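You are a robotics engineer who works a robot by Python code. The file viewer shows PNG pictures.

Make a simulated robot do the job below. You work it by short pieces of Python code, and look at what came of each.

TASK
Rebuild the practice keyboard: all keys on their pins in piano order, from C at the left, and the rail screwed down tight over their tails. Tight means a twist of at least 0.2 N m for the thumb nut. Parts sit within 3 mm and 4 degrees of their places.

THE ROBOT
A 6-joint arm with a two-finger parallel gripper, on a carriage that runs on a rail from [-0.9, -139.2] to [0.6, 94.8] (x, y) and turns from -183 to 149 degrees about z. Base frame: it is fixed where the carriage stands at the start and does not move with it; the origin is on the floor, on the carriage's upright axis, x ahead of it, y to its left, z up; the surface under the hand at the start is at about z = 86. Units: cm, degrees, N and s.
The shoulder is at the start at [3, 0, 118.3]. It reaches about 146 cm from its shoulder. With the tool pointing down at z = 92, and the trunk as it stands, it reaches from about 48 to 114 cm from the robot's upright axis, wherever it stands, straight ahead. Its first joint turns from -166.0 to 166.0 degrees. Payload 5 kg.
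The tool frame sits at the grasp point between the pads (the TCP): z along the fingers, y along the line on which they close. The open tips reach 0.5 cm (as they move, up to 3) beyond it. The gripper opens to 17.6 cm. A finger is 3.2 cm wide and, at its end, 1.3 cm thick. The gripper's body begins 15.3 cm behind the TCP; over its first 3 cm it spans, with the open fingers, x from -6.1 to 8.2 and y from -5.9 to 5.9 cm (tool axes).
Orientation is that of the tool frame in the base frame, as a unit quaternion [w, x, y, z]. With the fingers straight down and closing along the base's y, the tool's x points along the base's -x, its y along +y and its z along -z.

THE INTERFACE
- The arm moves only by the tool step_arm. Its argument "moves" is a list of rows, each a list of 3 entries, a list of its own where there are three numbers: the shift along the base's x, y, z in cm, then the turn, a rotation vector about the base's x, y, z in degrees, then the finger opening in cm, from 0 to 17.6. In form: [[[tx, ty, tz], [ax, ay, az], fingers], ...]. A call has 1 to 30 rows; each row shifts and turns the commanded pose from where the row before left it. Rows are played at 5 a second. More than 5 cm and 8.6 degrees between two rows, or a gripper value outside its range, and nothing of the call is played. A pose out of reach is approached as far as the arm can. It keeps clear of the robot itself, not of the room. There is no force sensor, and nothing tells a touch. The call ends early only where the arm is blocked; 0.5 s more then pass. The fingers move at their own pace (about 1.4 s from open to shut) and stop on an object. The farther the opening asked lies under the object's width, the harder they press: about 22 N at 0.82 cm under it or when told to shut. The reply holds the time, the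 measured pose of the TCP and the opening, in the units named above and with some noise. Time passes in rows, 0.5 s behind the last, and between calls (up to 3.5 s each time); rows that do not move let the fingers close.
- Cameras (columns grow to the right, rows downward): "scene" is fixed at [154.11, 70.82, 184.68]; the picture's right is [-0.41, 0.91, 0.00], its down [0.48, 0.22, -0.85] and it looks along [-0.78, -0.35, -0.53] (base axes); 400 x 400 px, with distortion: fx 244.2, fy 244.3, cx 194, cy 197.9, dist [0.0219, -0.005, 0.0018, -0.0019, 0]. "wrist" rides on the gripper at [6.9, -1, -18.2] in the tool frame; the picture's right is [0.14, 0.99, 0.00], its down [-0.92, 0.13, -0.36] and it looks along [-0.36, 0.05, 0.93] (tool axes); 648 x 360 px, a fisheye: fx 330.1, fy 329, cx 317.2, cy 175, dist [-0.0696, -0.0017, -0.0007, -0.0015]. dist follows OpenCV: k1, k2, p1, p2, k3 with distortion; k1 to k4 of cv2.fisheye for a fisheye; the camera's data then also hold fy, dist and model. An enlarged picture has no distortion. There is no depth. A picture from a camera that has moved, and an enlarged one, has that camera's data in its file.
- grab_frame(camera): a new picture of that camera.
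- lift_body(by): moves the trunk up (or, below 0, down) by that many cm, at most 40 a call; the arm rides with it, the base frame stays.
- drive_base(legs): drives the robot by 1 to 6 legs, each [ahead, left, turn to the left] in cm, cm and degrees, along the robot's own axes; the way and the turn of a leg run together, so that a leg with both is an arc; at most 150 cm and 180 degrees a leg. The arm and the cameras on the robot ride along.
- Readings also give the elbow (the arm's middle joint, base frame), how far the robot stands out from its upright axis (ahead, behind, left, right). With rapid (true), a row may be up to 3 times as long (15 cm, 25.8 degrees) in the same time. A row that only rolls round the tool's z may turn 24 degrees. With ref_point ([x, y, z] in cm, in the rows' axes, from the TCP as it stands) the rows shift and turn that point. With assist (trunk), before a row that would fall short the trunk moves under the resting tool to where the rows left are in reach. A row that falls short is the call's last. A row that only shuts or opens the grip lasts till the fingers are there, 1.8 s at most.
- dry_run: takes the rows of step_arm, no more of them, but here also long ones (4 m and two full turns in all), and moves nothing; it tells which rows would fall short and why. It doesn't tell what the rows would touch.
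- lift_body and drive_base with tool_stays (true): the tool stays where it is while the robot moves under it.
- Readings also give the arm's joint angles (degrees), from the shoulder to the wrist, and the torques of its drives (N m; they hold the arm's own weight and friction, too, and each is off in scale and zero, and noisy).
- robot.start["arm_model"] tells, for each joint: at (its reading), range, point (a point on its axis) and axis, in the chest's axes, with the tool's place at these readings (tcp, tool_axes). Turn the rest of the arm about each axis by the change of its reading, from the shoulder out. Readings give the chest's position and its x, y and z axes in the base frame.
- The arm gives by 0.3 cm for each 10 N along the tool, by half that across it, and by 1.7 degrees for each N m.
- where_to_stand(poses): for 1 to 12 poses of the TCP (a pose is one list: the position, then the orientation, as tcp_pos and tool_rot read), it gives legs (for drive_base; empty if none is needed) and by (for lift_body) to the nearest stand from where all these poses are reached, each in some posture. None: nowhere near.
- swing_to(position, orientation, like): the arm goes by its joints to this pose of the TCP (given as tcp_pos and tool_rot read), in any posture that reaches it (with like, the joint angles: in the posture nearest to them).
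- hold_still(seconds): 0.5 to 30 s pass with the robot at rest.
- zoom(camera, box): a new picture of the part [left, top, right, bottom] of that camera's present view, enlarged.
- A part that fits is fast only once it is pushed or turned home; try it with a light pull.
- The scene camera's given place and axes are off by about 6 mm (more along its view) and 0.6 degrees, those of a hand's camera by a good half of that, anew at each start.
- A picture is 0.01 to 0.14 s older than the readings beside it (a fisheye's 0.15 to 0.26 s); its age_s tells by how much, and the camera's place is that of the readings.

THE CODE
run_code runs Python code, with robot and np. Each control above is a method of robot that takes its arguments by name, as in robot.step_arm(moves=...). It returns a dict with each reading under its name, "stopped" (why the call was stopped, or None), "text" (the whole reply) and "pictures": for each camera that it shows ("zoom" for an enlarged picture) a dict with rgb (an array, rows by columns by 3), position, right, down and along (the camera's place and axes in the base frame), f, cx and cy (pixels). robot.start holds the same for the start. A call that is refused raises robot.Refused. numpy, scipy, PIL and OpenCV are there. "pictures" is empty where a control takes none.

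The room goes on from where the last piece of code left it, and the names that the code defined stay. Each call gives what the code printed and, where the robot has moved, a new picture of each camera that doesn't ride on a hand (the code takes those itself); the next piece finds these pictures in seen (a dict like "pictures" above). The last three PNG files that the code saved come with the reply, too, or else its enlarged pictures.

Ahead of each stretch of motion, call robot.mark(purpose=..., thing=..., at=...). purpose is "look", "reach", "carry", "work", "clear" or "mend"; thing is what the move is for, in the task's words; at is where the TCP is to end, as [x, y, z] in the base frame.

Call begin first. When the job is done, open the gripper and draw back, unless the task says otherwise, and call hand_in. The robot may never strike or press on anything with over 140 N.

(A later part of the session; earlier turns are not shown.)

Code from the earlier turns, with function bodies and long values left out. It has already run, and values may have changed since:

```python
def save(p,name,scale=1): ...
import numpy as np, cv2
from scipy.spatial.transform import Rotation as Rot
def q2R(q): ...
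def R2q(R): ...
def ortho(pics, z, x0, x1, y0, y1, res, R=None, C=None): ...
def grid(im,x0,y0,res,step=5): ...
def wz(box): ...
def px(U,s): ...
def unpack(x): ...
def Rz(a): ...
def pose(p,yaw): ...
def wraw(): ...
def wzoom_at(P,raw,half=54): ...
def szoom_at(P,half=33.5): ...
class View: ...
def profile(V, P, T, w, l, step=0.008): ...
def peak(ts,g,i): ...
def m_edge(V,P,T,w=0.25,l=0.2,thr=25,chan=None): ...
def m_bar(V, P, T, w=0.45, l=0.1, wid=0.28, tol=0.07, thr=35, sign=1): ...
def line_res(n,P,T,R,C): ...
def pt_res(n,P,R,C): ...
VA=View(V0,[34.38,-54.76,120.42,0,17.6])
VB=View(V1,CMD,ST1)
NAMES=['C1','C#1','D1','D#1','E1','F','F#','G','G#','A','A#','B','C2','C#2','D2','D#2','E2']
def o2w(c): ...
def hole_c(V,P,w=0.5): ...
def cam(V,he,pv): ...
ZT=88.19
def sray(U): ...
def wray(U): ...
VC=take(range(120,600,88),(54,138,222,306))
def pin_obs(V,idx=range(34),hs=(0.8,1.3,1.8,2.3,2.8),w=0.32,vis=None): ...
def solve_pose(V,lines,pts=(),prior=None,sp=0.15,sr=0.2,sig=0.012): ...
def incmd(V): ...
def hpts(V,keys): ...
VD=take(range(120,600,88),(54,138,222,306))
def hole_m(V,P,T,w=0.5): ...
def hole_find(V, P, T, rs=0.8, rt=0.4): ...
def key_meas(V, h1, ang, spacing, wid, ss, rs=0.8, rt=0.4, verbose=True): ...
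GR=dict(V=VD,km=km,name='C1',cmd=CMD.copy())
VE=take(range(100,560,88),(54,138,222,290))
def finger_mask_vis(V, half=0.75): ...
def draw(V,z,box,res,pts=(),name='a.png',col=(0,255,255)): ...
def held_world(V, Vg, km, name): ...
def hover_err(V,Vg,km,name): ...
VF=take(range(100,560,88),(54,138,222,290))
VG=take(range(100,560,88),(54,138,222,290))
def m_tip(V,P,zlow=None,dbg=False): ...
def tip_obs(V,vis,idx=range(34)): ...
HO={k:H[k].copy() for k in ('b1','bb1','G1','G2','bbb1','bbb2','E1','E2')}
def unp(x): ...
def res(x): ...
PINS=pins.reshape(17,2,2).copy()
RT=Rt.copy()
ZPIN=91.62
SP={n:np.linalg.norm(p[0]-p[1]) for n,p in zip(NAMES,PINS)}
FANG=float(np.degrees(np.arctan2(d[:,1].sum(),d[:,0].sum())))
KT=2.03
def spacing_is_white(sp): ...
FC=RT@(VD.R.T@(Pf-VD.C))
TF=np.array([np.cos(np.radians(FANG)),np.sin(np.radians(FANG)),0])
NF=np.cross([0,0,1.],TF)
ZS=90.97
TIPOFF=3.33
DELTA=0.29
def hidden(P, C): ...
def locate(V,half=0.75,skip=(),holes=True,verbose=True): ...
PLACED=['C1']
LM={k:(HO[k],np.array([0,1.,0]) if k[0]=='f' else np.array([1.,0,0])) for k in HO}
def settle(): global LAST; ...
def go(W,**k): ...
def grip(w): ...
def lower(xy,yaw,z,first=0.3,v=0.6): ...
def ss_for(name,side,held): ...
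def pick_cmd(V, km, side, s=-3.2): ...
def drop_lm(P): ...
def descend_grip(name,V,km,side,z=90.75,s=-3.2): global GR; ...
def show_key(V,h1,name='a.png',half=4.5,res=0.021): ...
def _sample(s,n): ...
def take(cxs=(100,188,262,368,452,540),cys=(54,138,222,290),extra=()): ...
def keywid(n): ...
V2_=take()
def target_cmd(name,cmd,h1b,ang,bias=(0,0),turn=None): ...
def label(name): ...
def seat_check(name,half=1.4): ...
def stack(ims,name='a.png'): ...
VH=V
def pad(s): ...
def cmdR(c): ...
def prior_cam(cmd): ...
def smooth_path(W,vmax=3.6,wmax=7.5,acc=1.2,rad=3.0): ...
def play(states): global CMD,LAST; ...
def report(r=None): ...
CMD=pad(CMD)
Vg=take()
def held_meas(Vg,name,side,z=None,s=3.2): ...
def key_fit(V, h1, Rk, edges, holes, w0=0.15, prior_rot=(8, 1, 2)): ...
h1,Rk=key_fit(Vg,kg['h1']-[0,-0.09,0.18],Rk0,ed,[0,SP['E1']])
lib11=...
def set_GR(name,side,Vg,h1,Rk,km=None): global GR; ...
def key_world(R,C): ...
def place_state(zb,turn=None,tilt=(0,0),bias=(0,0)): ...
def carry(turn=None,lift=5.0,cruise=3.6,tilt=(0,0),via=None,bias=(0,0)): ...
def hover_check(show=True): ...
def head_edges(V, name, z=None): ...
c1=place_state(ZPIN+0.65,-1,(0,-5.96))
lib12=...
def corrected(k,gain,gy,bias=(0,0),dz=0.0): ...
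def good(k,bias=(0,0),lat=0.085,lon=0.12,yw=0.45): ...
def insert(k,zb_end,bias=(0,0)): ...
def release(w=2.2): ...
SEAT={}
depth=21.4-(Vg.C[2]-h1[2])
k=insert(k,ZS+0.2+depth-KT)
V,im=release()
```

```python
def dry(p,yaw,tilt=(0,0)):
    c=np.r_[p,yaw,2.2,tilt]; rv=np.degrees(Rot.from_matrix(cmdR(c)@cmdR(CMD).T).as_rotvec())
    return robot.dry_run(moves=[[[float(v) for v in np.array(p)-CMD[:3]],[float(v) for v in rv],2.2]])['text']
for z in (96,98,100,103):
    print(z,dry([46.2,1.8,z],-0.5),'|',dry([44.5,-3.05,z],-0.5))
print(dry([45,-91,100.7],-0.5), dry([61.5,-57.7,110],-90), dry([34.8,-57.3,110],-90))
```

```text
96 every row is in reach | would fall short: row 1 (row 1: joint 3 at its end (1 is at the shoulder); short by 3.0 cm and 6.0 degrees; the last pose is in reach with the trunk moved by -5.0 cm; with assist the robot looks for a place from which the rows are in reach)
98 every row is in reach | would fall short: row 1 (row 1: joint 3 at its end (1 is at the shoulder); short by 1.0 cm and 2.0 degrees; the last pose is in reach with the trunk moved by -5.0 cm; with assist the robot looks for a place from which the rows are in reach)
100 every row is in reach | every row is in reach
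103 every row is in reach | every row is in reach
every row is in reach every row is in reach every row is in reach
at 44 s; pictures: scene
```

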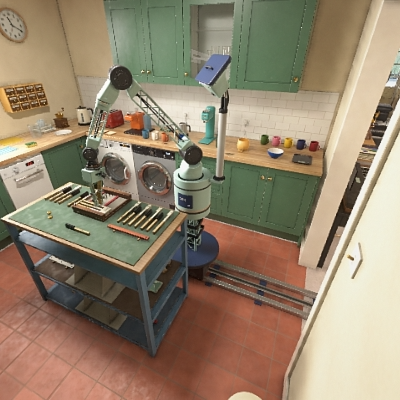

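```python
robot.mark(purpose='reach',thing='F key',at=[46.3,1.8,90.75])
c=CMD.copy(); c[2]=98; c[0]-=0.3
W=[c,[52,-35,102.5,-72,2.6,0,-3],[46.3,1.8,103.4,-0.5,2.6,0,0]]
play(smooth_path([CMD]+W,vmax=4.4,wmax=8.2,acc=1.5,rad=3)); report()
z0=LAST['chest position'][2]
LAST=robot.lift_body(by=-10); print(LAST['text'])
CMD[2]+=LAST['chest position'][2]-z0
settle(); report()
save(wraw(),'w.png',2)
```

```text
t 47.7 cmd [ 46.3   1.8 103.4  -0.5   2.6   0.    0. ] tcp-cmd [-0.27 -0.19  0.13] roterr [-0.343  0.116  0.156] w 2.66 tq [-0.63, -30.42, -1.04, -9.3, -1.06, 0.04, 0.79] chest z 118.32
time_s: 49.4
tcp_pos: [46.21, 1.52, 93.59]
tool_rot: [-0.001, 0.003, 1.0, 0.0]
gripper_width: 2.66
joint angles: [-2.0, 16.4, 0.0, 143.2, 0.3, 20.5, 2.1]
joint torques: [-0.38, -31.02, -1.35, -7.19, -0.14, -0.29, 0.1]
elbow: [25.73, 0.73, 169.16]
trunk travel left (down, up): [-5.0, 30.0]
robot x, y, heading: [-0.13, 0.25, -0.1]
stands out: [52.4, 24.7, 117.9, 162.3]
chest position: [0.01, -0.01, 108.24]
chest axes: [[1.0, 0.0, 0.0], [0.0, 1.0, 0.0], [0.0, 0.0, 1.0]]
t 49.9 cmd [46.3   1.8  93.32 -0.5   2.6   0.    0.  ] tcp-cmd [-0.1  -0.28  0.24] roterr [0.    0.115 0.156] w 2.66 tq [-1.22, -30.2, -1.23, -7.51, -0.34, -0.04, 0.07] chest z 108.24
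at 50 s; pictures: scene, w.png
```

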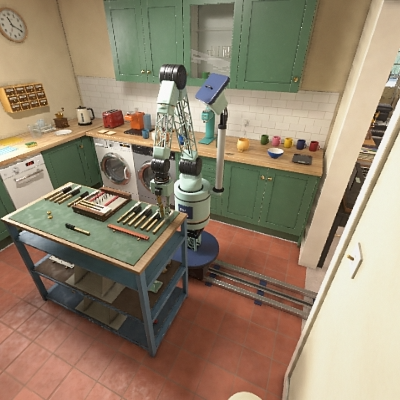

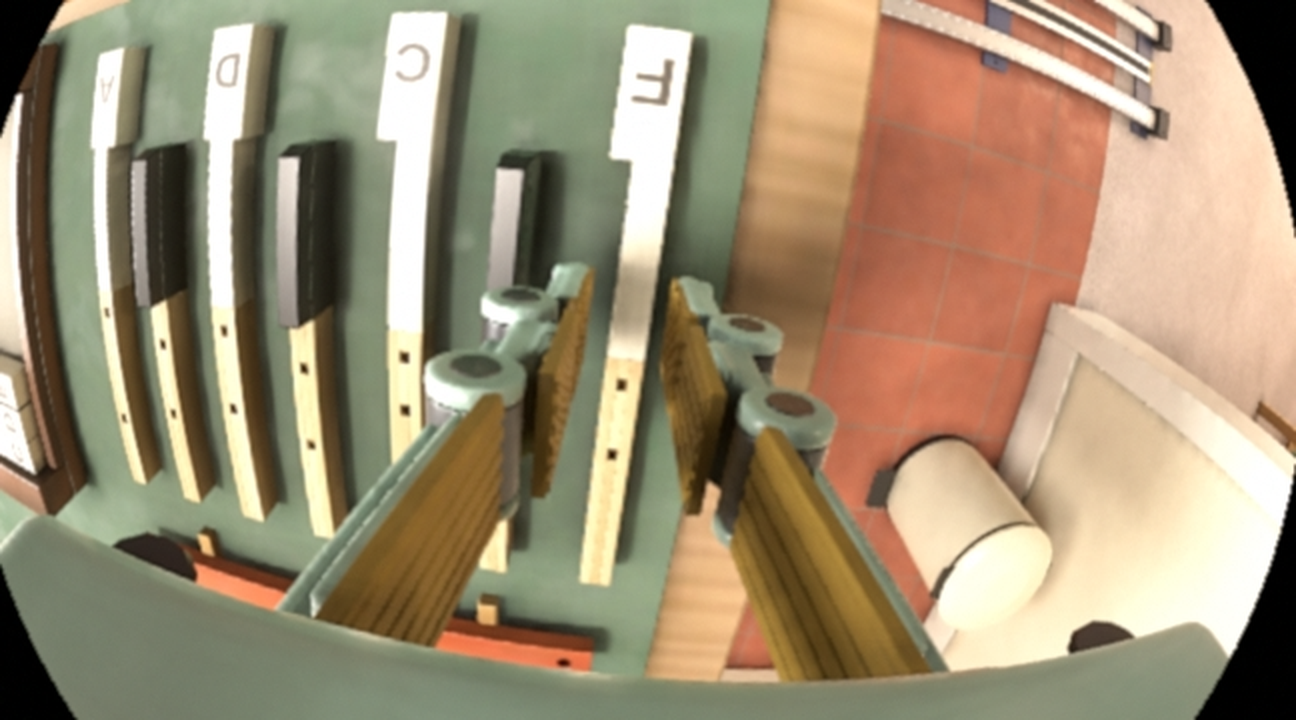

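```python
lib13='''
def table_key(V,name,h1,ang,side,rs=0.8,rt=0.4):
    # measures a key on the table; the camera's height is set by the key's own length
    blk='#' in name; km=None
    for it in range(2):
        km=key_meas(V,h1,ang,SP[name],keywid(name),ss_for(name,side,0),rs=rs,rt=rt,verbose=it==1)
        assert km is not None
        e=km['ends']; f=None
        if not blk and np.isfinite(e).all() and abs((e[1]-e[0])/23.97-1)<0.025: f=23.97/(e[1]-e[0])
        elif np.isfinite(e[1]) and abs(e[1]/(9.2 if blk else 10.4)-1)<0.025: f=(9.2 if blk else 10.4)/e[1]
        elif not blk and np.isfinite(e[0]) and abs(e[0]/-13.57-1)<0.025: f=-13.57/e[0]
        elif km['sp'] is not None and abs(km['sp']/SP[name]-1)<0.02: f=SP[name]/km['sp']
        if it==0:
            if f is None: print('no scale'); f=1
            n=V.n(km['h1']); dz=(V.C[2]-ZT)*(f-1); V.C=V.C+[0,0,dz]; print('camera z corr %.3f'%dz)
            h1=V.back(n,ZT); ang=km['ang']; rs=rt=0.3
    return km
def descend_grip(name,V,km,side,depth=0.85,s=-3.2,top=None):
    top=ZT if top is None else top
    xy,yaw=pick_cmd(V,km,side,s); z=CMD[2]+(top-depth+21.4)-V.C[2]; print('pick corr',xy-CMD[:2],yaw-CMD[3],'z',z)
    assert np.linalg.norm(xy-CMD[:2])<0.8 and abs(yaw-CMD[3])<3 and abs(z-(top-depth+TIPOFF))<0.4
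    drop_lm(km['h1']); dzc=V.C[2]-prior_cam(CMD)[1][2]
    e=[xy[0],xy[1],z,yaw,CMD[4]]
    play(list(smooth_path([CMD,[xy[0],xy[1],CMD[2]-0.9,yaw,CMD[4]],e],vmax=1.2,acc=0.6,rad=0.5))+[e])
    grip(0.0)
    Vg=take(cxs=(262,368)); Vg.C[2]+=dzc
    Rt=Vg.R@RT.T; fc=Vg.C+Rt@FC; fc[2]=ZT
    kg=table_key(Vg,name,fc-s*km['T'],km['ang'],side,rs=0.5,rt=0.3)
    T=kg['T']; set_GR(name,side,Vg,kg['h1'],np.c_[T,np.cross([0,0,1.],T),[0,0,1.]],kg)
    GR['depth']=21.4-(Vg.C[2]-top); print('depth %.2f'%GR['depth'],'lateral in hand %.3f'%np.cross(T,kg['h1']-fc)[2],'along %.2f'%((kg['h1']-fc)@T))
    return show_key(Vg,(kg['h1'],T),None)
'''
open('lib13.py','w').write(lib13); exec(lib13)
V=take(); VR=V
km=table_key(V,'F',np.array([49.5,1.95,ZT]),-0.2,1)
im=descend_grip('F',V,km,1); stack([im])
grid(VR.ortho(ZT,33,70,-30,6,0.03),33,-30,0.03,1).save('b.png')
```

```text
camera z corr 0.106
key h1 [49.712  1.994 88.19 ] ang -0.37 wid 1.409 sp 3.151 ends [-13.588  10.382] n 52 inl 1.00
pick corr [0.222 0.221] -0.15857961406098298 z 90.55863363548475
t 52.3 cmd [46.522  2.021 90.559 -0.659  0.     0.     0.   ] tcp-cmd [-0.182 -0.191  0.221] roterr [0.001 0.115 0.315] w 1.41 tq [-0.57, -32.5, -1.17, -8.48, -0.03, 0.12, -0.02] chest z 108.23
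camera z corr -0.010
key h1 [49.704  1.992 88.19 ] ang -0.57 wid 1.404 sp 3.151 ends [-13.586  10.384] n 52 inl 1.00
depth 0.86 lateral in hand 0.010 along 3.19
at 52 s; pictures: scene, a.png, b.png
```

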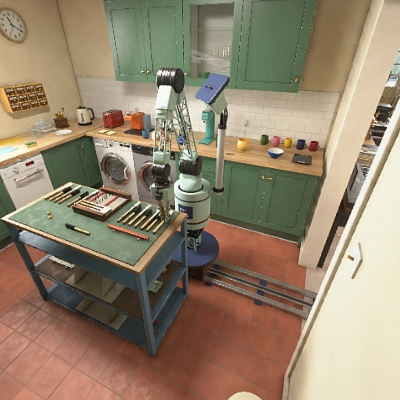

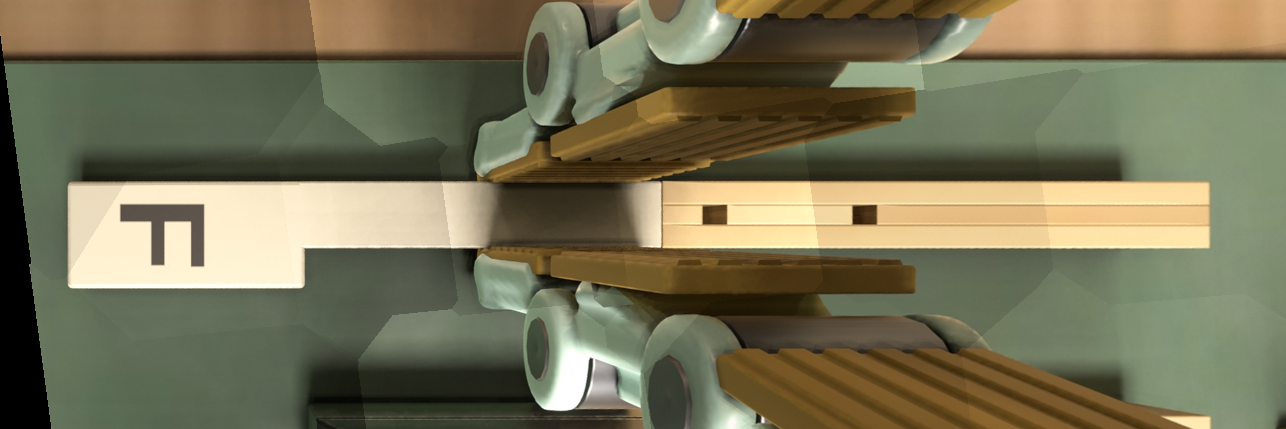

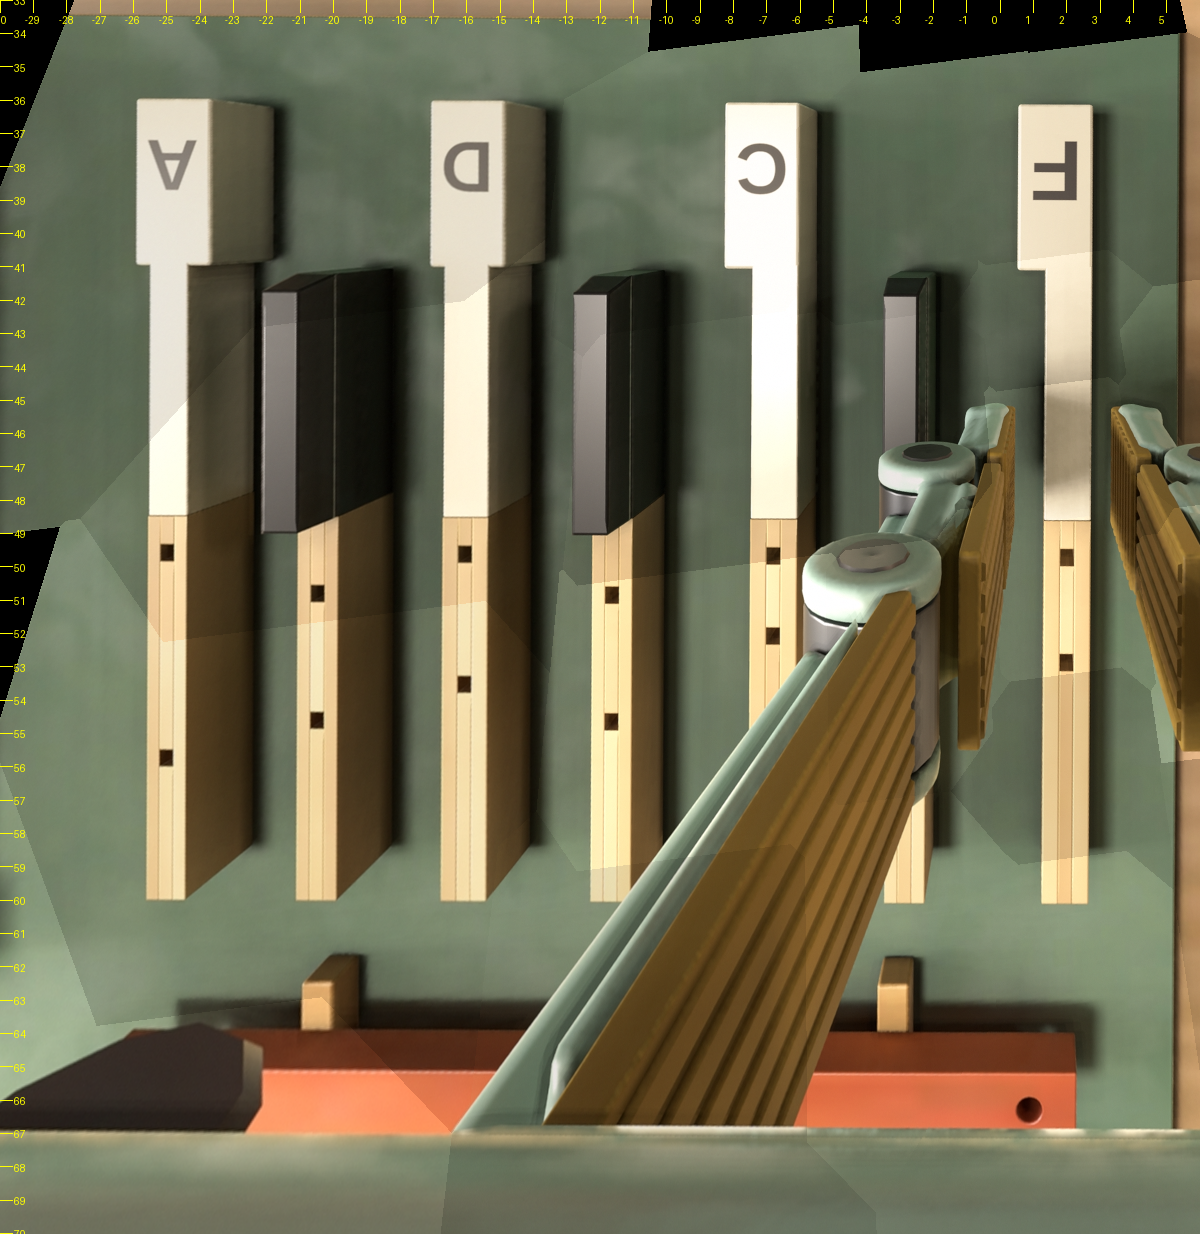

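```python
CMD[2]+=0.12
YB=0.0
def target_cmd(name,cmd,h1b,ang,bias=(0,0),turn=None):
    p=PINS[NAMES.index(name)]; dy=(FANG+YB-ang+180)%360-180
    if turn is not None and abs(dy)>90 and dy*turn<0: dy+=360*turn
    T=np.array([np.cos(np.radians(ang)),np.sin(np.radians(ang)),0]); mid=h1b+T*SP[name]/2
    off=Rz(dy)@(mid-cmd[:3]); xy=p.mean(0)+bias-off[:2]
    return xy,cmd[3]+dy
def side_edge(V,name,sg,ss,z=None):
    # lateral place of a seated key's tail edge, relative to where it would be if centred
    z=ZS if z is None else z; o=np.r_[PINS[NAMES.index(name),0],z]; out=[]
    for s in ss:
        m=m_edge(V,o+TF*s+NF*sg*keywid(name)/2,TF,w=0.13,l=0.2,thr=12); out.append(np.nan if m is None else (V.back(m,z)-o)@NF-sg*keywid(name)/2)
    return np.array(out)
print(side_edge(SEAT['E1'],'E1',1,[-7,-5.5,2,4,7,9.5]))
YB=-0.12; B=np.array([-0.035,0])
carry(bias=B)
k=hover_check(); stack([k['im']])
```

```text
[ 0.047  0.039  0.006 -0.003 -0.02  -0.034]
t 56.5 cmd [ 52.273 -45.19   96.765 -91.186   0.      0.      0.   ] tcp-cmd [-0.093 -0.05   0.175] roterr [ 0.     0.    -0.029] w 1.41 tq [-0.79, -47.18, -0.61, -13.82, -0.1, 0.03, -0.07] chest z 108.23
locate 49 8 2 res 0.0019 inl 1.00 off [-0.07  -0.051 -0.067] [-0.132 -0.061 -0.073]
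slip [array([0.002, 0.007]), array([0.001, 0.007])] | err front [-0.091 -0.104] rear [-0.101 -0.104] yaw -0.19 bottom z 92.23 tilt [-0.061  0.132]
at 56 s; pictures: scene, a.png
```

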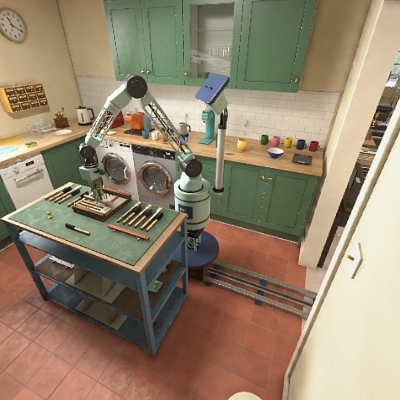

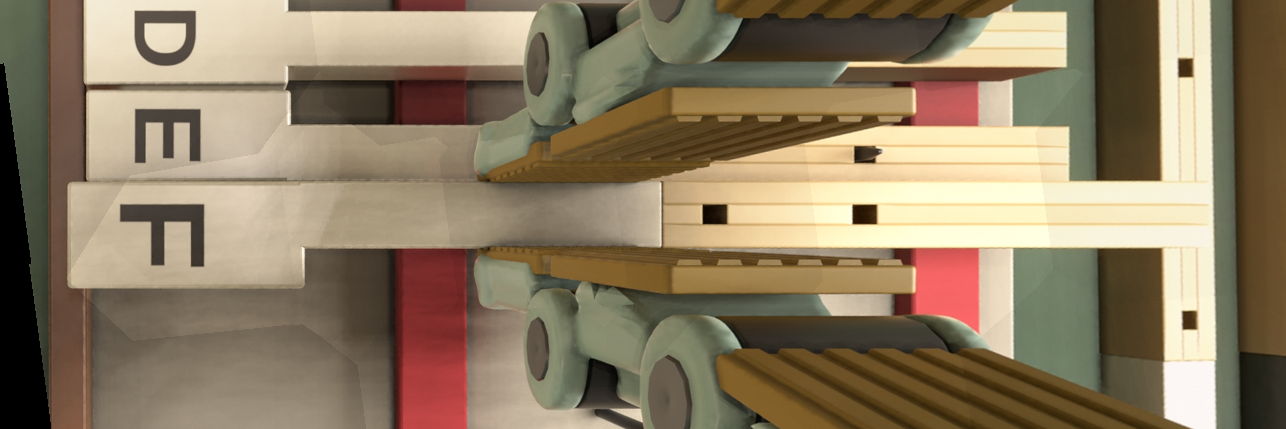

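```python
k=insert(k,ZS+0.2+GR['depth']-KT,B); stack([k['im']])
```

```text
t 57.4 cmd [ 52.319 -45.107  96.415 -91.149   0.      0.      0.   ] tcp-cmd [ 0.001 -0.223  0.175] roterr [ 0.     0.    -0.066] w 1.41 tq [0.41, -45.83, -2.55, -14.08, -0.17, -0.22, 0.12] chest z 108.23
locate 50 9 2 res 0.0019 inl 0.97 off [-0.093 -0.092 -0.044] [-0.183 -0.086 -0.121]
slip [array([0.001, 0.007]), array([0.001, 0.007])] | err front [-0.065 -0.082] rear [-0.075 -0.082] yaw -0.20 bottom z 91.91 tilt [-0.086  0.183]
t 59.2 cmd [ 52.334 -45.066  94.505 -91.123   0.      0.      0.   ] tcp-cmd [-0.044 -0.184  0.075] roterr [ 0.079 -0.244 -0.011] w 1.41 tq [0.58, -48.52, -2.3, -12.16, -0.36, -0.07, -0.12] chest z 108.23
locate 50 9 2 res 0.0018 inl 0.99 off [-0.093 -0.069 -0.036] [-0.099 -0.054 -0.033]
slip [array([0.   , 0.008]), array([0.001, 0.01 ])] | err front [-0.046  0.015] rear [-0.05   0.015] yaw -0.09 bottom z 89.99 tilt [-0.054  0.099]
at 59 s; pictures: scene, a.png
```

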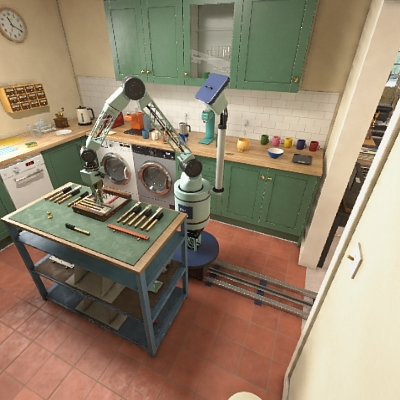

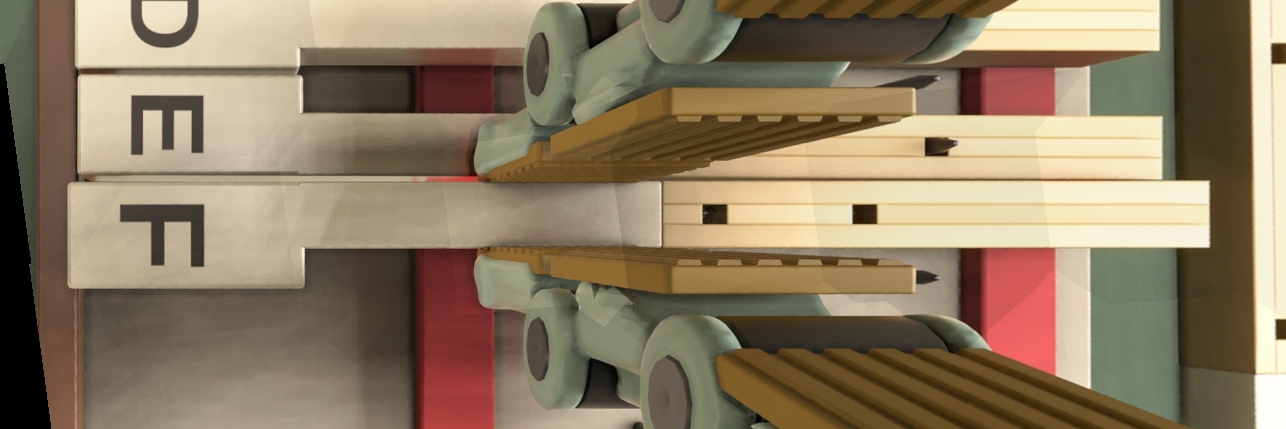

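```python
lib14='''
def reach(name,h1,ang,side=1,s=-3.2,w=2.4,top=None,zc=98.0,yaw=None):
    top=ZT if top is None else top
    T=np.array([np.cos(np.radians(ang)),np.sin(np.radians(ang))]); p=np.array(h1[:2])+s*T
    yaw=ang-DELTA-(0 if side>0 else 180) if yaw is None else yaw
    c0=CMD.copy(); c1=np.array([p[0],p[1],top+TIPOFF+1.65,yaw,w,0,0])
    robot.mark(purpose='reach',thing=label(name),at=[float(p[0]),float(p[1]),float(top+TIPOFF-0.85)])
    def L(t,z,u):
        c=c0+(c1-c0)*t; c[2]=z; c[[3,5,6]]=(c0+(c1-c0)*u)[[3,5,6]]; c[4]=w; return c
    a=L(0.0,zc-0.8,0); a[4]=c0[4]
    go([a,L(0.25,zc+0.7,0.25),L(0.93,max(zc-1,c1[2]+2.5),0.95),c1],vmax=4.3,wmax=8.2,acc=1.5,rad=2.5)
'''
open('lib14.py','w').write(lib14); exec(lib14)
V,im=release(); print(side_edge(V,'F',-1,[-7,-5.5,2,4,7,9.5]))
assert abs(np.nanmean(head_edges(V,'F')))<0.3
reach('G',HO['G1'],-0.3)
V=take(cxs=(262,368))
km=table_key(V,'G',HO['G1'],-0.3,1)
stack([im,show_key(V,(km['h1'],km['T']),None)])
```

```text
t 60.2 cmd [ 52.334 -45.066  94.505 -91.123   2.2     0.      0.   ] tcp-cmd [-0.144 -0.154  0.135] roterr [ 0.079 -0.244 -0.011] w 2.18 tq [-1.07, -47.44, -0.16, -14.48, 0.02, 0.03, 0.02] chest z 108.23
locate 49 8 1 res 0.0020 inl 1.00 off [-0.198 -0.11  -0.041] [-0.107 -0.077 -0.047]
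free head edge [ 0.02   0.008 -0.002]
[-0.004 -0.011 -0.028 -0.042 -0.066 -0.078]
t 64.2 cmd [ 45.91  -81.447  93.17   -0.59    2.4     0.      0.   ] tcp-cmd [-0.06  -0.203  0.03 ] roterr [0.    0.    0.132] w 2.36 tq [-1.11, -68.36, 0.27, -17.75, 0.03, -0.18, 0.28] chest z 108.23
camera z corr -0.023
key h1 [ 49.194 -81.29   88.19 ] ang -0.42 wid 1.162 sp 4.641 ends [-13.607  10.363] n 52 inl 1.00
at 64 s; pictures: scene, a.png
```

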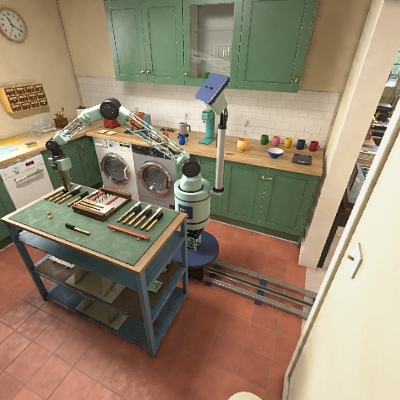

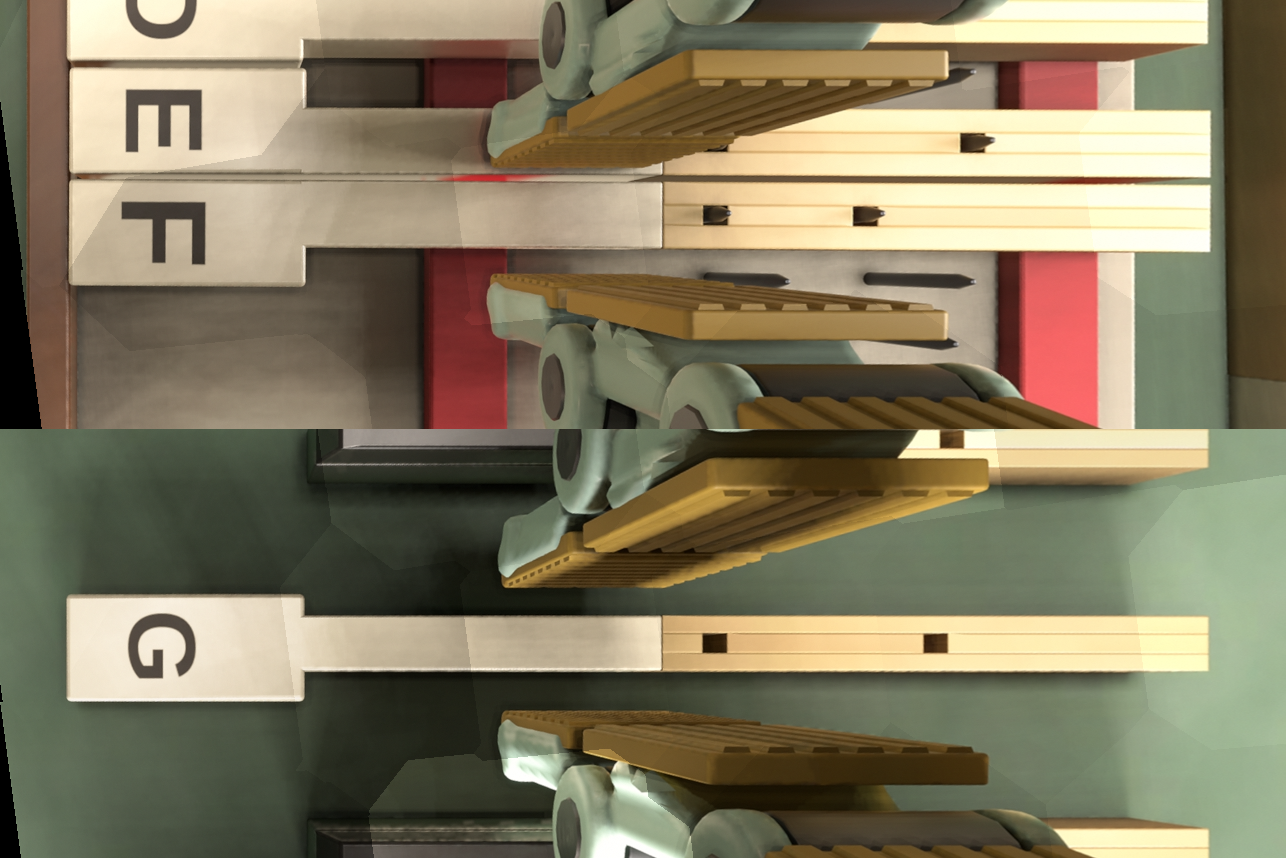

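```python
im=descend_grip('G',V,km,1)
assert 1.05<LAST['gripper_width']<1.3 and abs(GR['depth']-0.85)<0.2
YB=0.0; B=np.array([-0.02,0])
carry(bias=B+[0.04,0.04])
k=hover_check(); stack([im,k['im']])
```

```text
pick corr [0.094 0.186] -0.12316186697532316 z 90.68764979543158
t 66.5 cmd [ 46.005 -81.261  90.688  -0.713   0.      0.      0.   ] tcp-cmd [-0.085 -0.209  0.082] roterr [-0.115 -0.114 -0.089] w 1.16 tq [-0.32, -70.04, -1.52, -17.81, -0.15, 0.0, 0.02] chest z 108.23
camera z corr -0.031
key h1 [ 49.244 -81.292  88.19 ] ang -0.48 wid 1.165 sp 4.632 ends [-13.61  10.36] n 52 inl 1.00
depth 0.88 lateral in hand 0.003 along 3.25
t 70.6 cmd [ 49.654 -45.05   96.744 -91.209   0.      0.      0.   ] tcp-cmd [-0.034 -0.18  -0.054] roterr [-0.08   0.082  0.236] w 1.16 tq [-0.03, -46.89, -1.04, -14.28, 0.04, 0.04, -0.11] chest z 108.23
locate 37 8 1 res 0.0027 inl 1.00 off [-0.05  -0.133 -0.079] [-0.129  0.109  0.237]
slip [array([0.006, 0.001]), array([ 0.006, -0.003])] | err front [-0.03  -0.141] rear [-0.012 -0.142] yaw 0.24 bottom z 92.21 tilt [0.109 0.129]
at 71 s; pictures: scene, a.png
```

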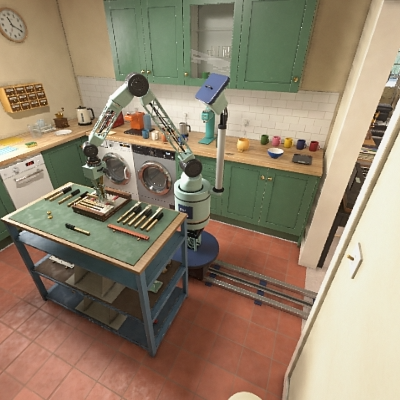

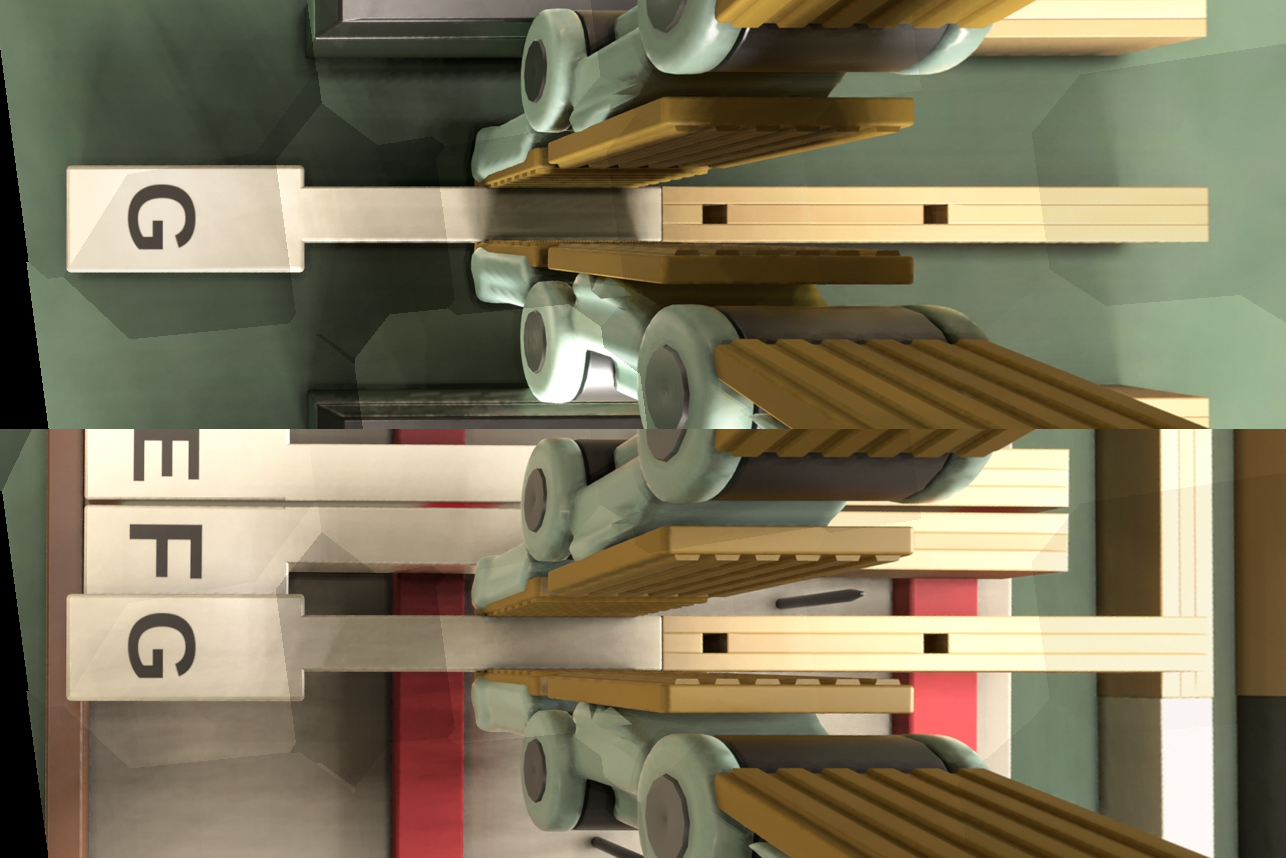

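```python
OF=np.r_[PINS[0,0],0.]
def FP(s,t,z): return OF+TF*s+NF*t+[0,0,z]
VS=[VA,VB,VC,VD,VE,VF,VG,V2_,VH,SEAT['E1'],SEAT['F'],k['V']]
VP=[[],[],[],[],[],[],['C1'],['C1'],['C1','D1'],['C1','D1','E1'],['C1','D1','E1','F'],['C1','D1','E1','F']]
SL={'ff_back':('s',-3.78,88.9),'ff_front':('s',-5.55,88.9),'fb_back':('s',9.8,88.9),'fb_front':('s',8.05,88.9),'base_back':('s',11.4,88.0),'slip_in':('s',-13.85,89.2),
    'R_in':('t',-22.95,91.72),'R_out':('t',-25.45,91.72),'L_in':('t',1.0,91.72),'L_out':('t',3.5,91.72)}
def sl_points(key):
    ax,v,z=SL[key]
    if ax=='s': return [FP(v,t,z) for t in np.arange(-22,0.1,1.0)],NF
    return [FP(s,v,z) for s in np.arange(-13,10.6,1.5)],TF
_P=PLACED
for key in SL:
    out=[]
    for V,pl in zip(VS,VP):
        PLACED=pl; fv=(lambda P:True) if V is VA else finger_mask_vis(V,1.5); pts,D=sl_points(key); vals=[]
        for P in pts:
            if (P-V.C)@V.R[:,2]<5 or not fv(P) or hidden(P,V.C): continue
            m=m_edge(V,P,D,w=0.2,l=0.2,thr=18)
            if m is not None: Q=V.back(m,P[2])-OF; vals.append(Q@(TF if SL[key][0]=='s' else NF))
        out.append('%.2f(%.2f,%d)'%(np.median(vals),np.median(np.abs(vals-np.median(vals))),len(vals)) if len(vals)>2 else '-')
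    print(key,' '.join(out))
PLACED=_P
V=k['V']; d=k['h1b']-V.C; J=np.c_[-np.array([[0,-d[2],d[1]],[d[2],0,-d[0]],[-d[1],d[0],0]]),np.eye(3)]; print(np.sqrt(np.diag(J@V.cov@J.T)),np.degrees(np.sqrt(np.diag(V.cov))[:3]))
draw(V,ZS,(32,64,-61,-33),0.025,[o[0] for o in tip_obs(V,finger_mask_vis(V))])
```

```text
ff_back -3.66(0.00,23) -3.83(0.01,23) -3.86(0.01,23) -3.85(0.01,23) -3.79(0.00,19) -3.79(0.00,19) -3.79(0.00,19) -3.78(0.00,19) -3.59(0.00,14) -3.79(0.00,14) -3.79(0.00,12) -3.79(0.00,10)
ff_front -5.59(0.00,23) -5.63(0.00,23) -5.70(0.00,22) -5.69(0.00,21) -5.56(0.00,19) -5.56(0.00,19) -5.56(0.00,19) -5.55(0.00,18) -5.60(0.00,14) -5.57(0.04,14) -5.57(0.00,12) -5.56(0.02,11)
fb_back 9.79(0.00,23) 9.78(0.00,23) 9.76(0.00,21) 9.76(0.00,23) 9.83(0.00,12) 9.83(0.00,12) 9.82(0.00,10) 9.84(0.01,20) 9.79(0.00,16) 9.82(0.00,5) 9.81(0.00,4) 9.80(0.00,3)
fb_front 8.05(0.00,23) 7.97(0.00,23) 7.94(0.00,23) 7.96(0.01,23) 8.04(0.00,12) 8.04(0.00,13) 8.03(0.01,12) 8.05(0.02,20) 7.89(0.00,16) 8.16(0.00,6) 8.15(0.01,5) 8.14(0.00,4)
base_back 11.38(0.00,23) 11.33(0.00,23) 11.30(0.01,21) 11.31(0.01,23) 11.48(0.00,11) 11.48(0.00,11) 11.48(0.00,9) 11.49(0.01,20) 11.40(0.00,13) 11.47(0.00,4) 11.46(0.00,3) -
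slip_in -13.84(0.00,23) -13.96(0.01,23) -14.06(0.00,11) -14.04(0.00,7) -13.78(0.00,11) -13.78(0.00,10) -13.78(0.00,9) -13.78(0.00,14) -13.90(0.00,8) -13.90(0.00,12) -13.90(0.00,9) -13.82(0.08,11)
R_in -22.90(0.02,16) -22.94(0.02,16) -22.87(0.01,13) -23.00(0.08,10) -22.95(0.00,16) -22.96(0.01,16) -22.95(0.01,16) - -22.97(0.01,16) -22.95(0.01,16) -22.95(0.01,16) -22.95(0.01,16)
R_out -25.49(0.01,16) -25.65(0.00,15) -25.63(0.01,12) -25.61(0.00,6) -25.61(0.01,15) -25.63(0.01,16) -25.63(0.02,16) - -25.65(0.00,15) -25.61(0.03,13) -25.63(0.01,13) -25.55(0.00,15)
L_in 0.97(0.01,16) 0.97(0.02,16) - 0.95(0.05,16) - - - 0.95(0.00,15) 1.06(0.00,6) 1.06(0.01,8) 1.04(0.00,11) 1.05(0.01,13)
L_out 3.64(0.01,16) 3.66(0.01,16) - 3.65(0.01,14) 3.65(0.00,5) 3.65(0.01,5) 3.65(0.01,7) 3.52(0.00,13) 3.52(0.11,11) 3.65(0.00,12) 3.63(0.00,13) 3.64(0.00,15)
[0.007 0.007 0.009] [0.11  0.044 0.023]
at 71 s; pictures: a.png
```

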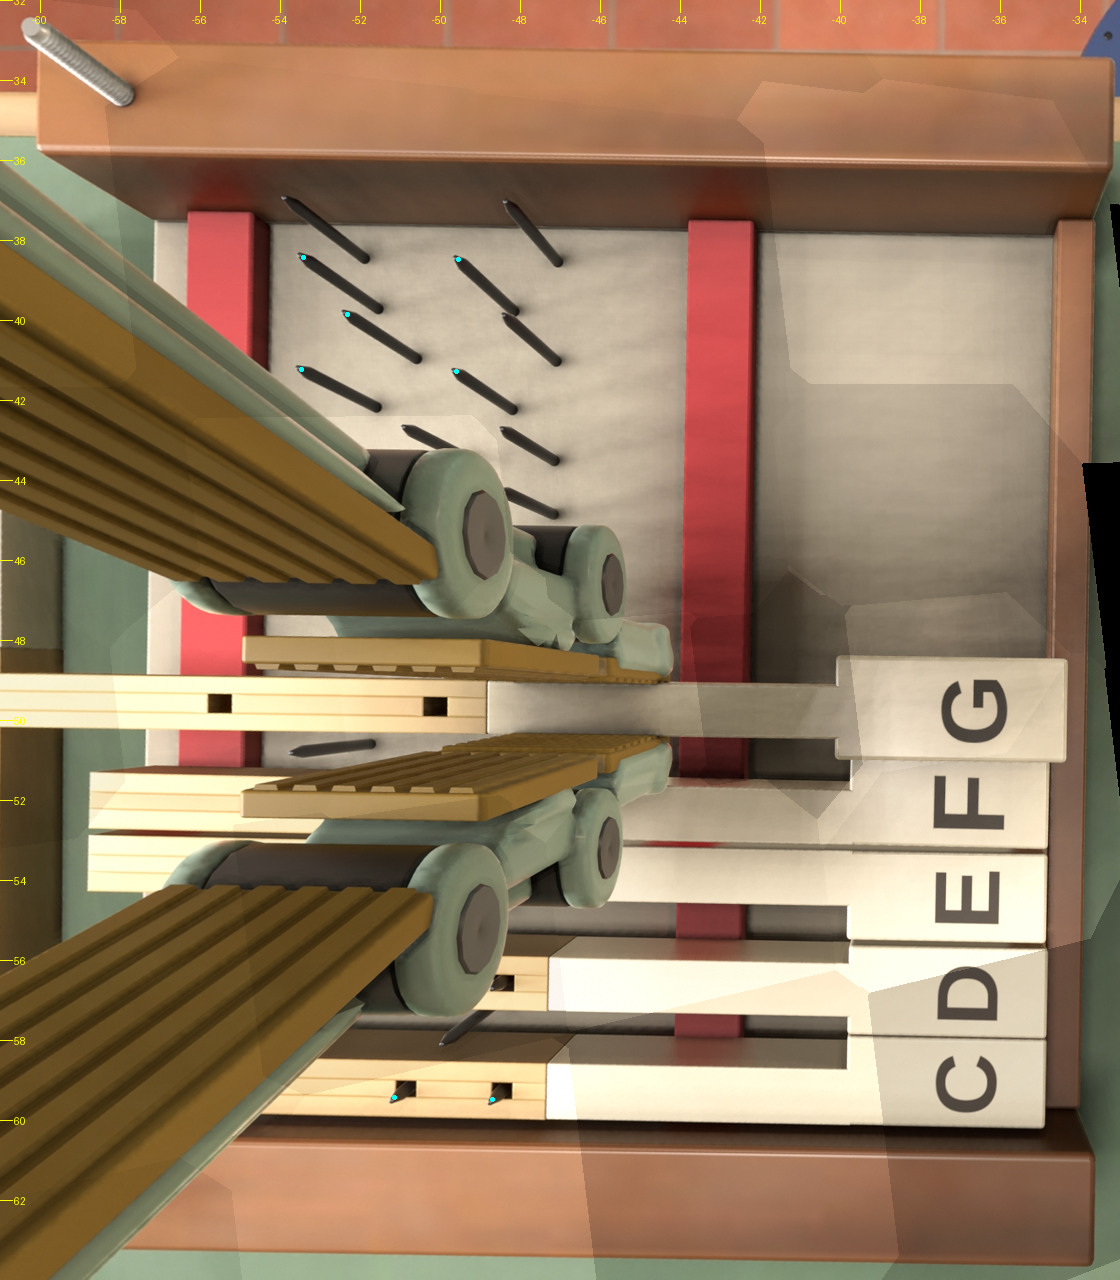

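```python
lib15='''
SL={'ff_back':('s',-3.79,88.9),'ff_front':('s',-5.56,88.9),'fb_back':('s',9.82,88.9),'R_in':('t',-22.95,91.72),'R_out':('t',-25.63,91.72),'L_out':('t',3.65,91.72)}
def locate(V,half=0.75,skip=(),holes=True,verbose=True):
    fv=finger_mask_vis(V,half); pr=prior_cam(V.cmd)
    ok=lambda P:(P-V.C)@V.R[:,2]>5 and fv(P)
    idx=[i for i in range(34) if NAMES[i//2] not in skip]
    front=(V.C-OF)@TF<-7 and -24<(V.C-OF)@NF<2
    for it in range(3):
        L=pin_obs(V,idx,hs=(0.8,1.4,2.0,2.5,2.9),w=0.45 if it==0 else 0.3,vis=lambda P:ok(P) and not hidden(P,V.C)); nl=len(L)
        Tp=[o[:2] for o in tip_obs(V,lambda P:ok(P) and not hidden(P-[0,0,.4],V.C),idx)]
        if it>0:
            for key in SL:
                if SL[key][0]=='s' and not front: continue
                pts,D=sl_points(key)
                for P in pts[::2]:
                    if ok(P) and not hidden(P,V.C):
                        m=m_edge(V,P,D,w=0.12,l=0.2,thr=18)
                        if m is not None: L.append((P,D,m))
        Hs=[]
        if holes:
            for k,(P,T) in LM.items():
                if ok(P):
                    h=hole_find(V,P,T,0.3,0.3)
                    if h is not None: Hs.append((P,V.n(h)))
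        st=solve_pose(V,L,Tp+Hs,prior=pr,sp=0.1,sr=0.2)
    d=V.R@RT.T@np.array([-10.2,0.75,22.5]); J=np.c_[-np.array([[0,-d[2],d[1]],[d[2],0,-d[0]],[-d[1],d[0],0]]),np.eye(3)]
    V.sd=np.sqrt(np.diag(J@V.cov@J.T))
    if verbose: print('locate',nl,len(L)-nl,len(Tp),len(Hs),'res %.4f inl %.2f'%st[1:],'off',V.C-pr[1],np.degrees(Rot.from_matrix(V.R@pr[0].T).as_rotvec()),'sd',V.sd)
    return V
'''
open('lib15.py','w').write(lib15); exec(lib15)
k=hover_check()
k=insert(k,ZS+0.2+GR['depth']-KT,B); stack([k['im']])
```

```text
locate 37 38 7 2 res 0.0053 inl 0.91 off [ 0.028 -0.098 -0.08 ] [-0.2    0.251  0.198] sd [0.005 0.004 0.006]
slip [array([0.006, 0.001]), array([ 0.006, -0.003])] | err front [-0.014 -0.134] rear [ 0.    -0.135] yaw 0.20 bottom z 92.22 tilt [0.25 0.2 ]
t 71.8 cmd [ 49.654 -44.943  96.394 -91.308   0.      0.      0.   ] tcp-cmd [-0.084 -0.207  0.066] roterr [ 0.082  0.08  -0.15 ] w 1.16 tq [-0.32, -45.24, -1.47, -14.42, -0.21, -0.07, 0.01] chest z 108.23
locate 34 38 8 2 res 0.0039 inl 0.89 off [-0.006 -0.122 -0.093] [-0.175  0.188 -0.184] sd [0.006 0.005 0.005]
slip [array([ 0.006, -0.   ]), array([ 0.006, -0.005])] | err front [-0.098 -0.045] rear [-0.123 -0.044] yaw -0.28 bottom z 91.86 tilt [0.188 0.174]
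t 72.5 cmd [ 49.712 -44.907  96.394 -91.167   0.      0.      0.   ] tcp-cmd [-0.142 -0.243  0.076] roterr [ 0.082  0.08  -0.292] w 1.16 tq [-0.2, -45.17, -0.76, -14.22, -0.38, 0.06, -0.33] chest z 108.23
locate 34 38 8 1 res 0.0043 inl 0.90 off [-0.072 -0.164 -0.088] [-0.168  0.135 -0.313] sd [0.006 0.004 0.005]
slip [array([ 0.006, -0.001]), array([ 0.006, -0.007])] | err front [-0.1   -0.049] rear [-0.124 -0.049] yaw -0.27 bottom z 91.86 tilt [0.135 0.168]
t 73.5 cmd [ 49.772 -44.867  96.394 -91.031   0.      0.      0.   ] tcp-cmd [-0.062 -0.223 -0.014] roterr [-0.08   0.082  0.141] w 1.16 tq [-0.22, -45.75, -0.34, -13.56, -0.44, -0.16, 0.22] chest z 108.23
locate 34 38 10 2 res 0.0050 inl 0.91 off [-0.033 -0.156 -0.106] [-0.188  0.231  0.021] sd [0.005 0.004 0.005]
slip [array([ 0.006, -0.001]), array([ 0.006, -0.008])] | err front [ 0.028 -0.006] rear [ 0.042 -0.007] yaw 0.20 bottom z 91.85 tilt [0.231 0.188]
t 75.1 cmd [ 49.75  -44.864  94.569 -91.091   0.      0.      0.   ] tcp-cmd [-0.16  -0.226  0.001] roterr [-0.08   0.082  0.2  ] w 1.16 tq [-0.09, -46.08, -1.4, -14.71, -0.03, 0.04, -0.2] chest z 108.23
locate 40 34 11 2 res 0.0035 inl 0.92 off [-0.026 -0.085 -0.07 ] [-0.205  0.164  0.091] sd [0.003 0.004 0.005]
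slip [array([ 0.005, -0.003]), array([ 0.006, -0.01 ])] | err front [0.049 0.061] rear [0.064 0.061] yaw 0.21 bottom z 90.06 tilt [0.164 0.205]
at 75 s; pictures: scene, a.png
```

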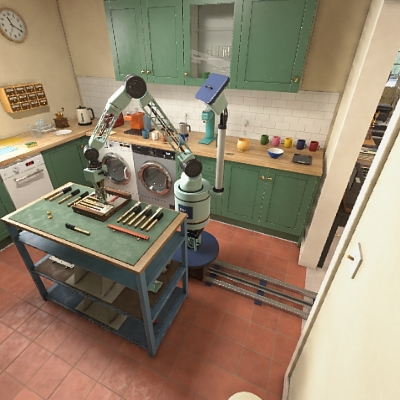

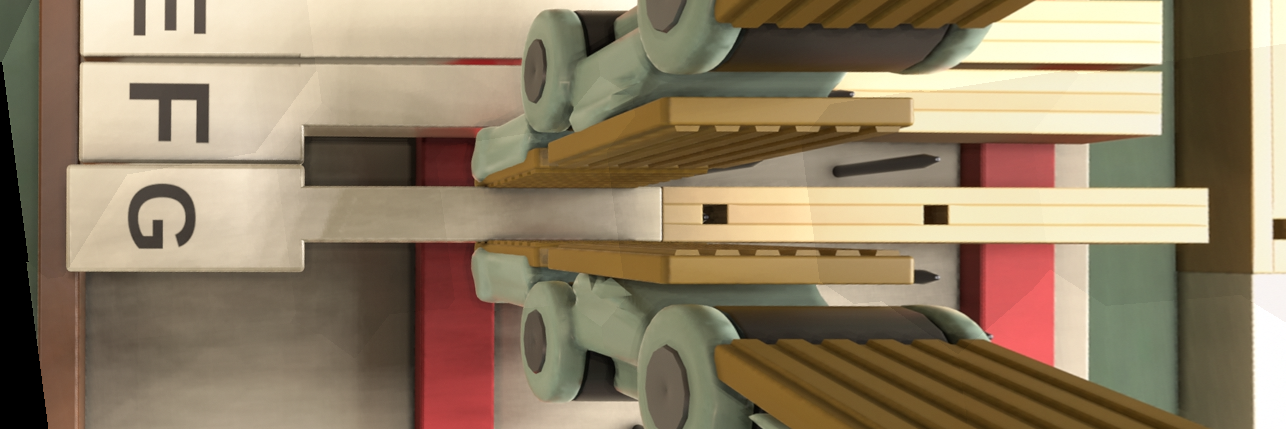

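```python
lib16='''
def insert(k,zb_end,bias=(0,0),lat=0.10):
    assert k['slip']<0.06,'slip'
    gy=lambda k,g: g if abs(k['ey']-YB)>0.32 else 0.0
    for it in range(3):
        if good(k,bias,0.075,0.11,0.36) or (it>0 and good(k,bias,lat,0.13,0.45)): break
        dz=max(-0.35,ZPIN+0.22-k['h1b'][2]) if it==0 else 0.0
        play([corrected(k,0.85,gy(k,0.4),bias,min(dz,0))]); settle(); report(); k=hover_check(False)
    else:
        assert good(k,bias,lat,0.13,0.45),'not aligned'
    c=corrected(k,0.55,gy(k,0.3),bias); z=CMD[2]+zb_end-k['h1b'][2]
    c[2]-=0.25; S=[c.copy()]
    for zz in np.linspace(c[2],z,int(np.ceil((c[2]-z)/0.6))+1)[1:]: c[2]=zz; S.append(c.copy())
    play(S); settle(); report()
    return hover_check()
'''
open('lib16.py','w').write(lib16); exec(lib16)
V,im=release()
assert abs(np.nanmean(head_edges(V,'G')))<0.3
hA=np.array([49.5,-25.05,ZT])
reach('A',hA,-0.3)
V=take(cxs=(262,368))
km=table_key(V,'A',hA,-0.3,1)
stack([im,show_key(V,(km['h1'],km['T']),None)])
```

```text
t 76.4 cmd [ 49.75  -44.864  94.569 -91.091   2.2     0.      0.   ] tcp-cmd [-0.16  -0.226  0.011] roterr [-0.08   0.082  0.2  ] w 2.17 tq [-0.7, -45.07, -1.36, -13.72, -0.09, 0.11, 0.17] chest z 108.23
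locate 29 33 7 2 res 0.0042 inl 0.90 off [-0.022 -0.093 -0.066] [-0.192  0.169  0.083] sd [0.004 0.004 0.005]
free head edge [ 0.009  0.002 -0.005]
t 80.2 cmd [ 46.3   -25.033  93.17   -0.59    2.4     0.      0.   ] tcp-cmd [-0.08  -0.127  0.08 ] roterr [-0.115 -0.114 -0.098] w 2.32 tq [0.91, -35.51, -1.32, -11.33, -0.12, 0.09, 0.06] chest z 108.23
camera z corr 0.000
key h1 [ 49.562 -24.983  88.19 ] ang -0.18 wid 1.158 sp 6.126 ends [-13.601  10.369] n 52 inl 1.00
at 80 s; pictures: scene, a.png
```

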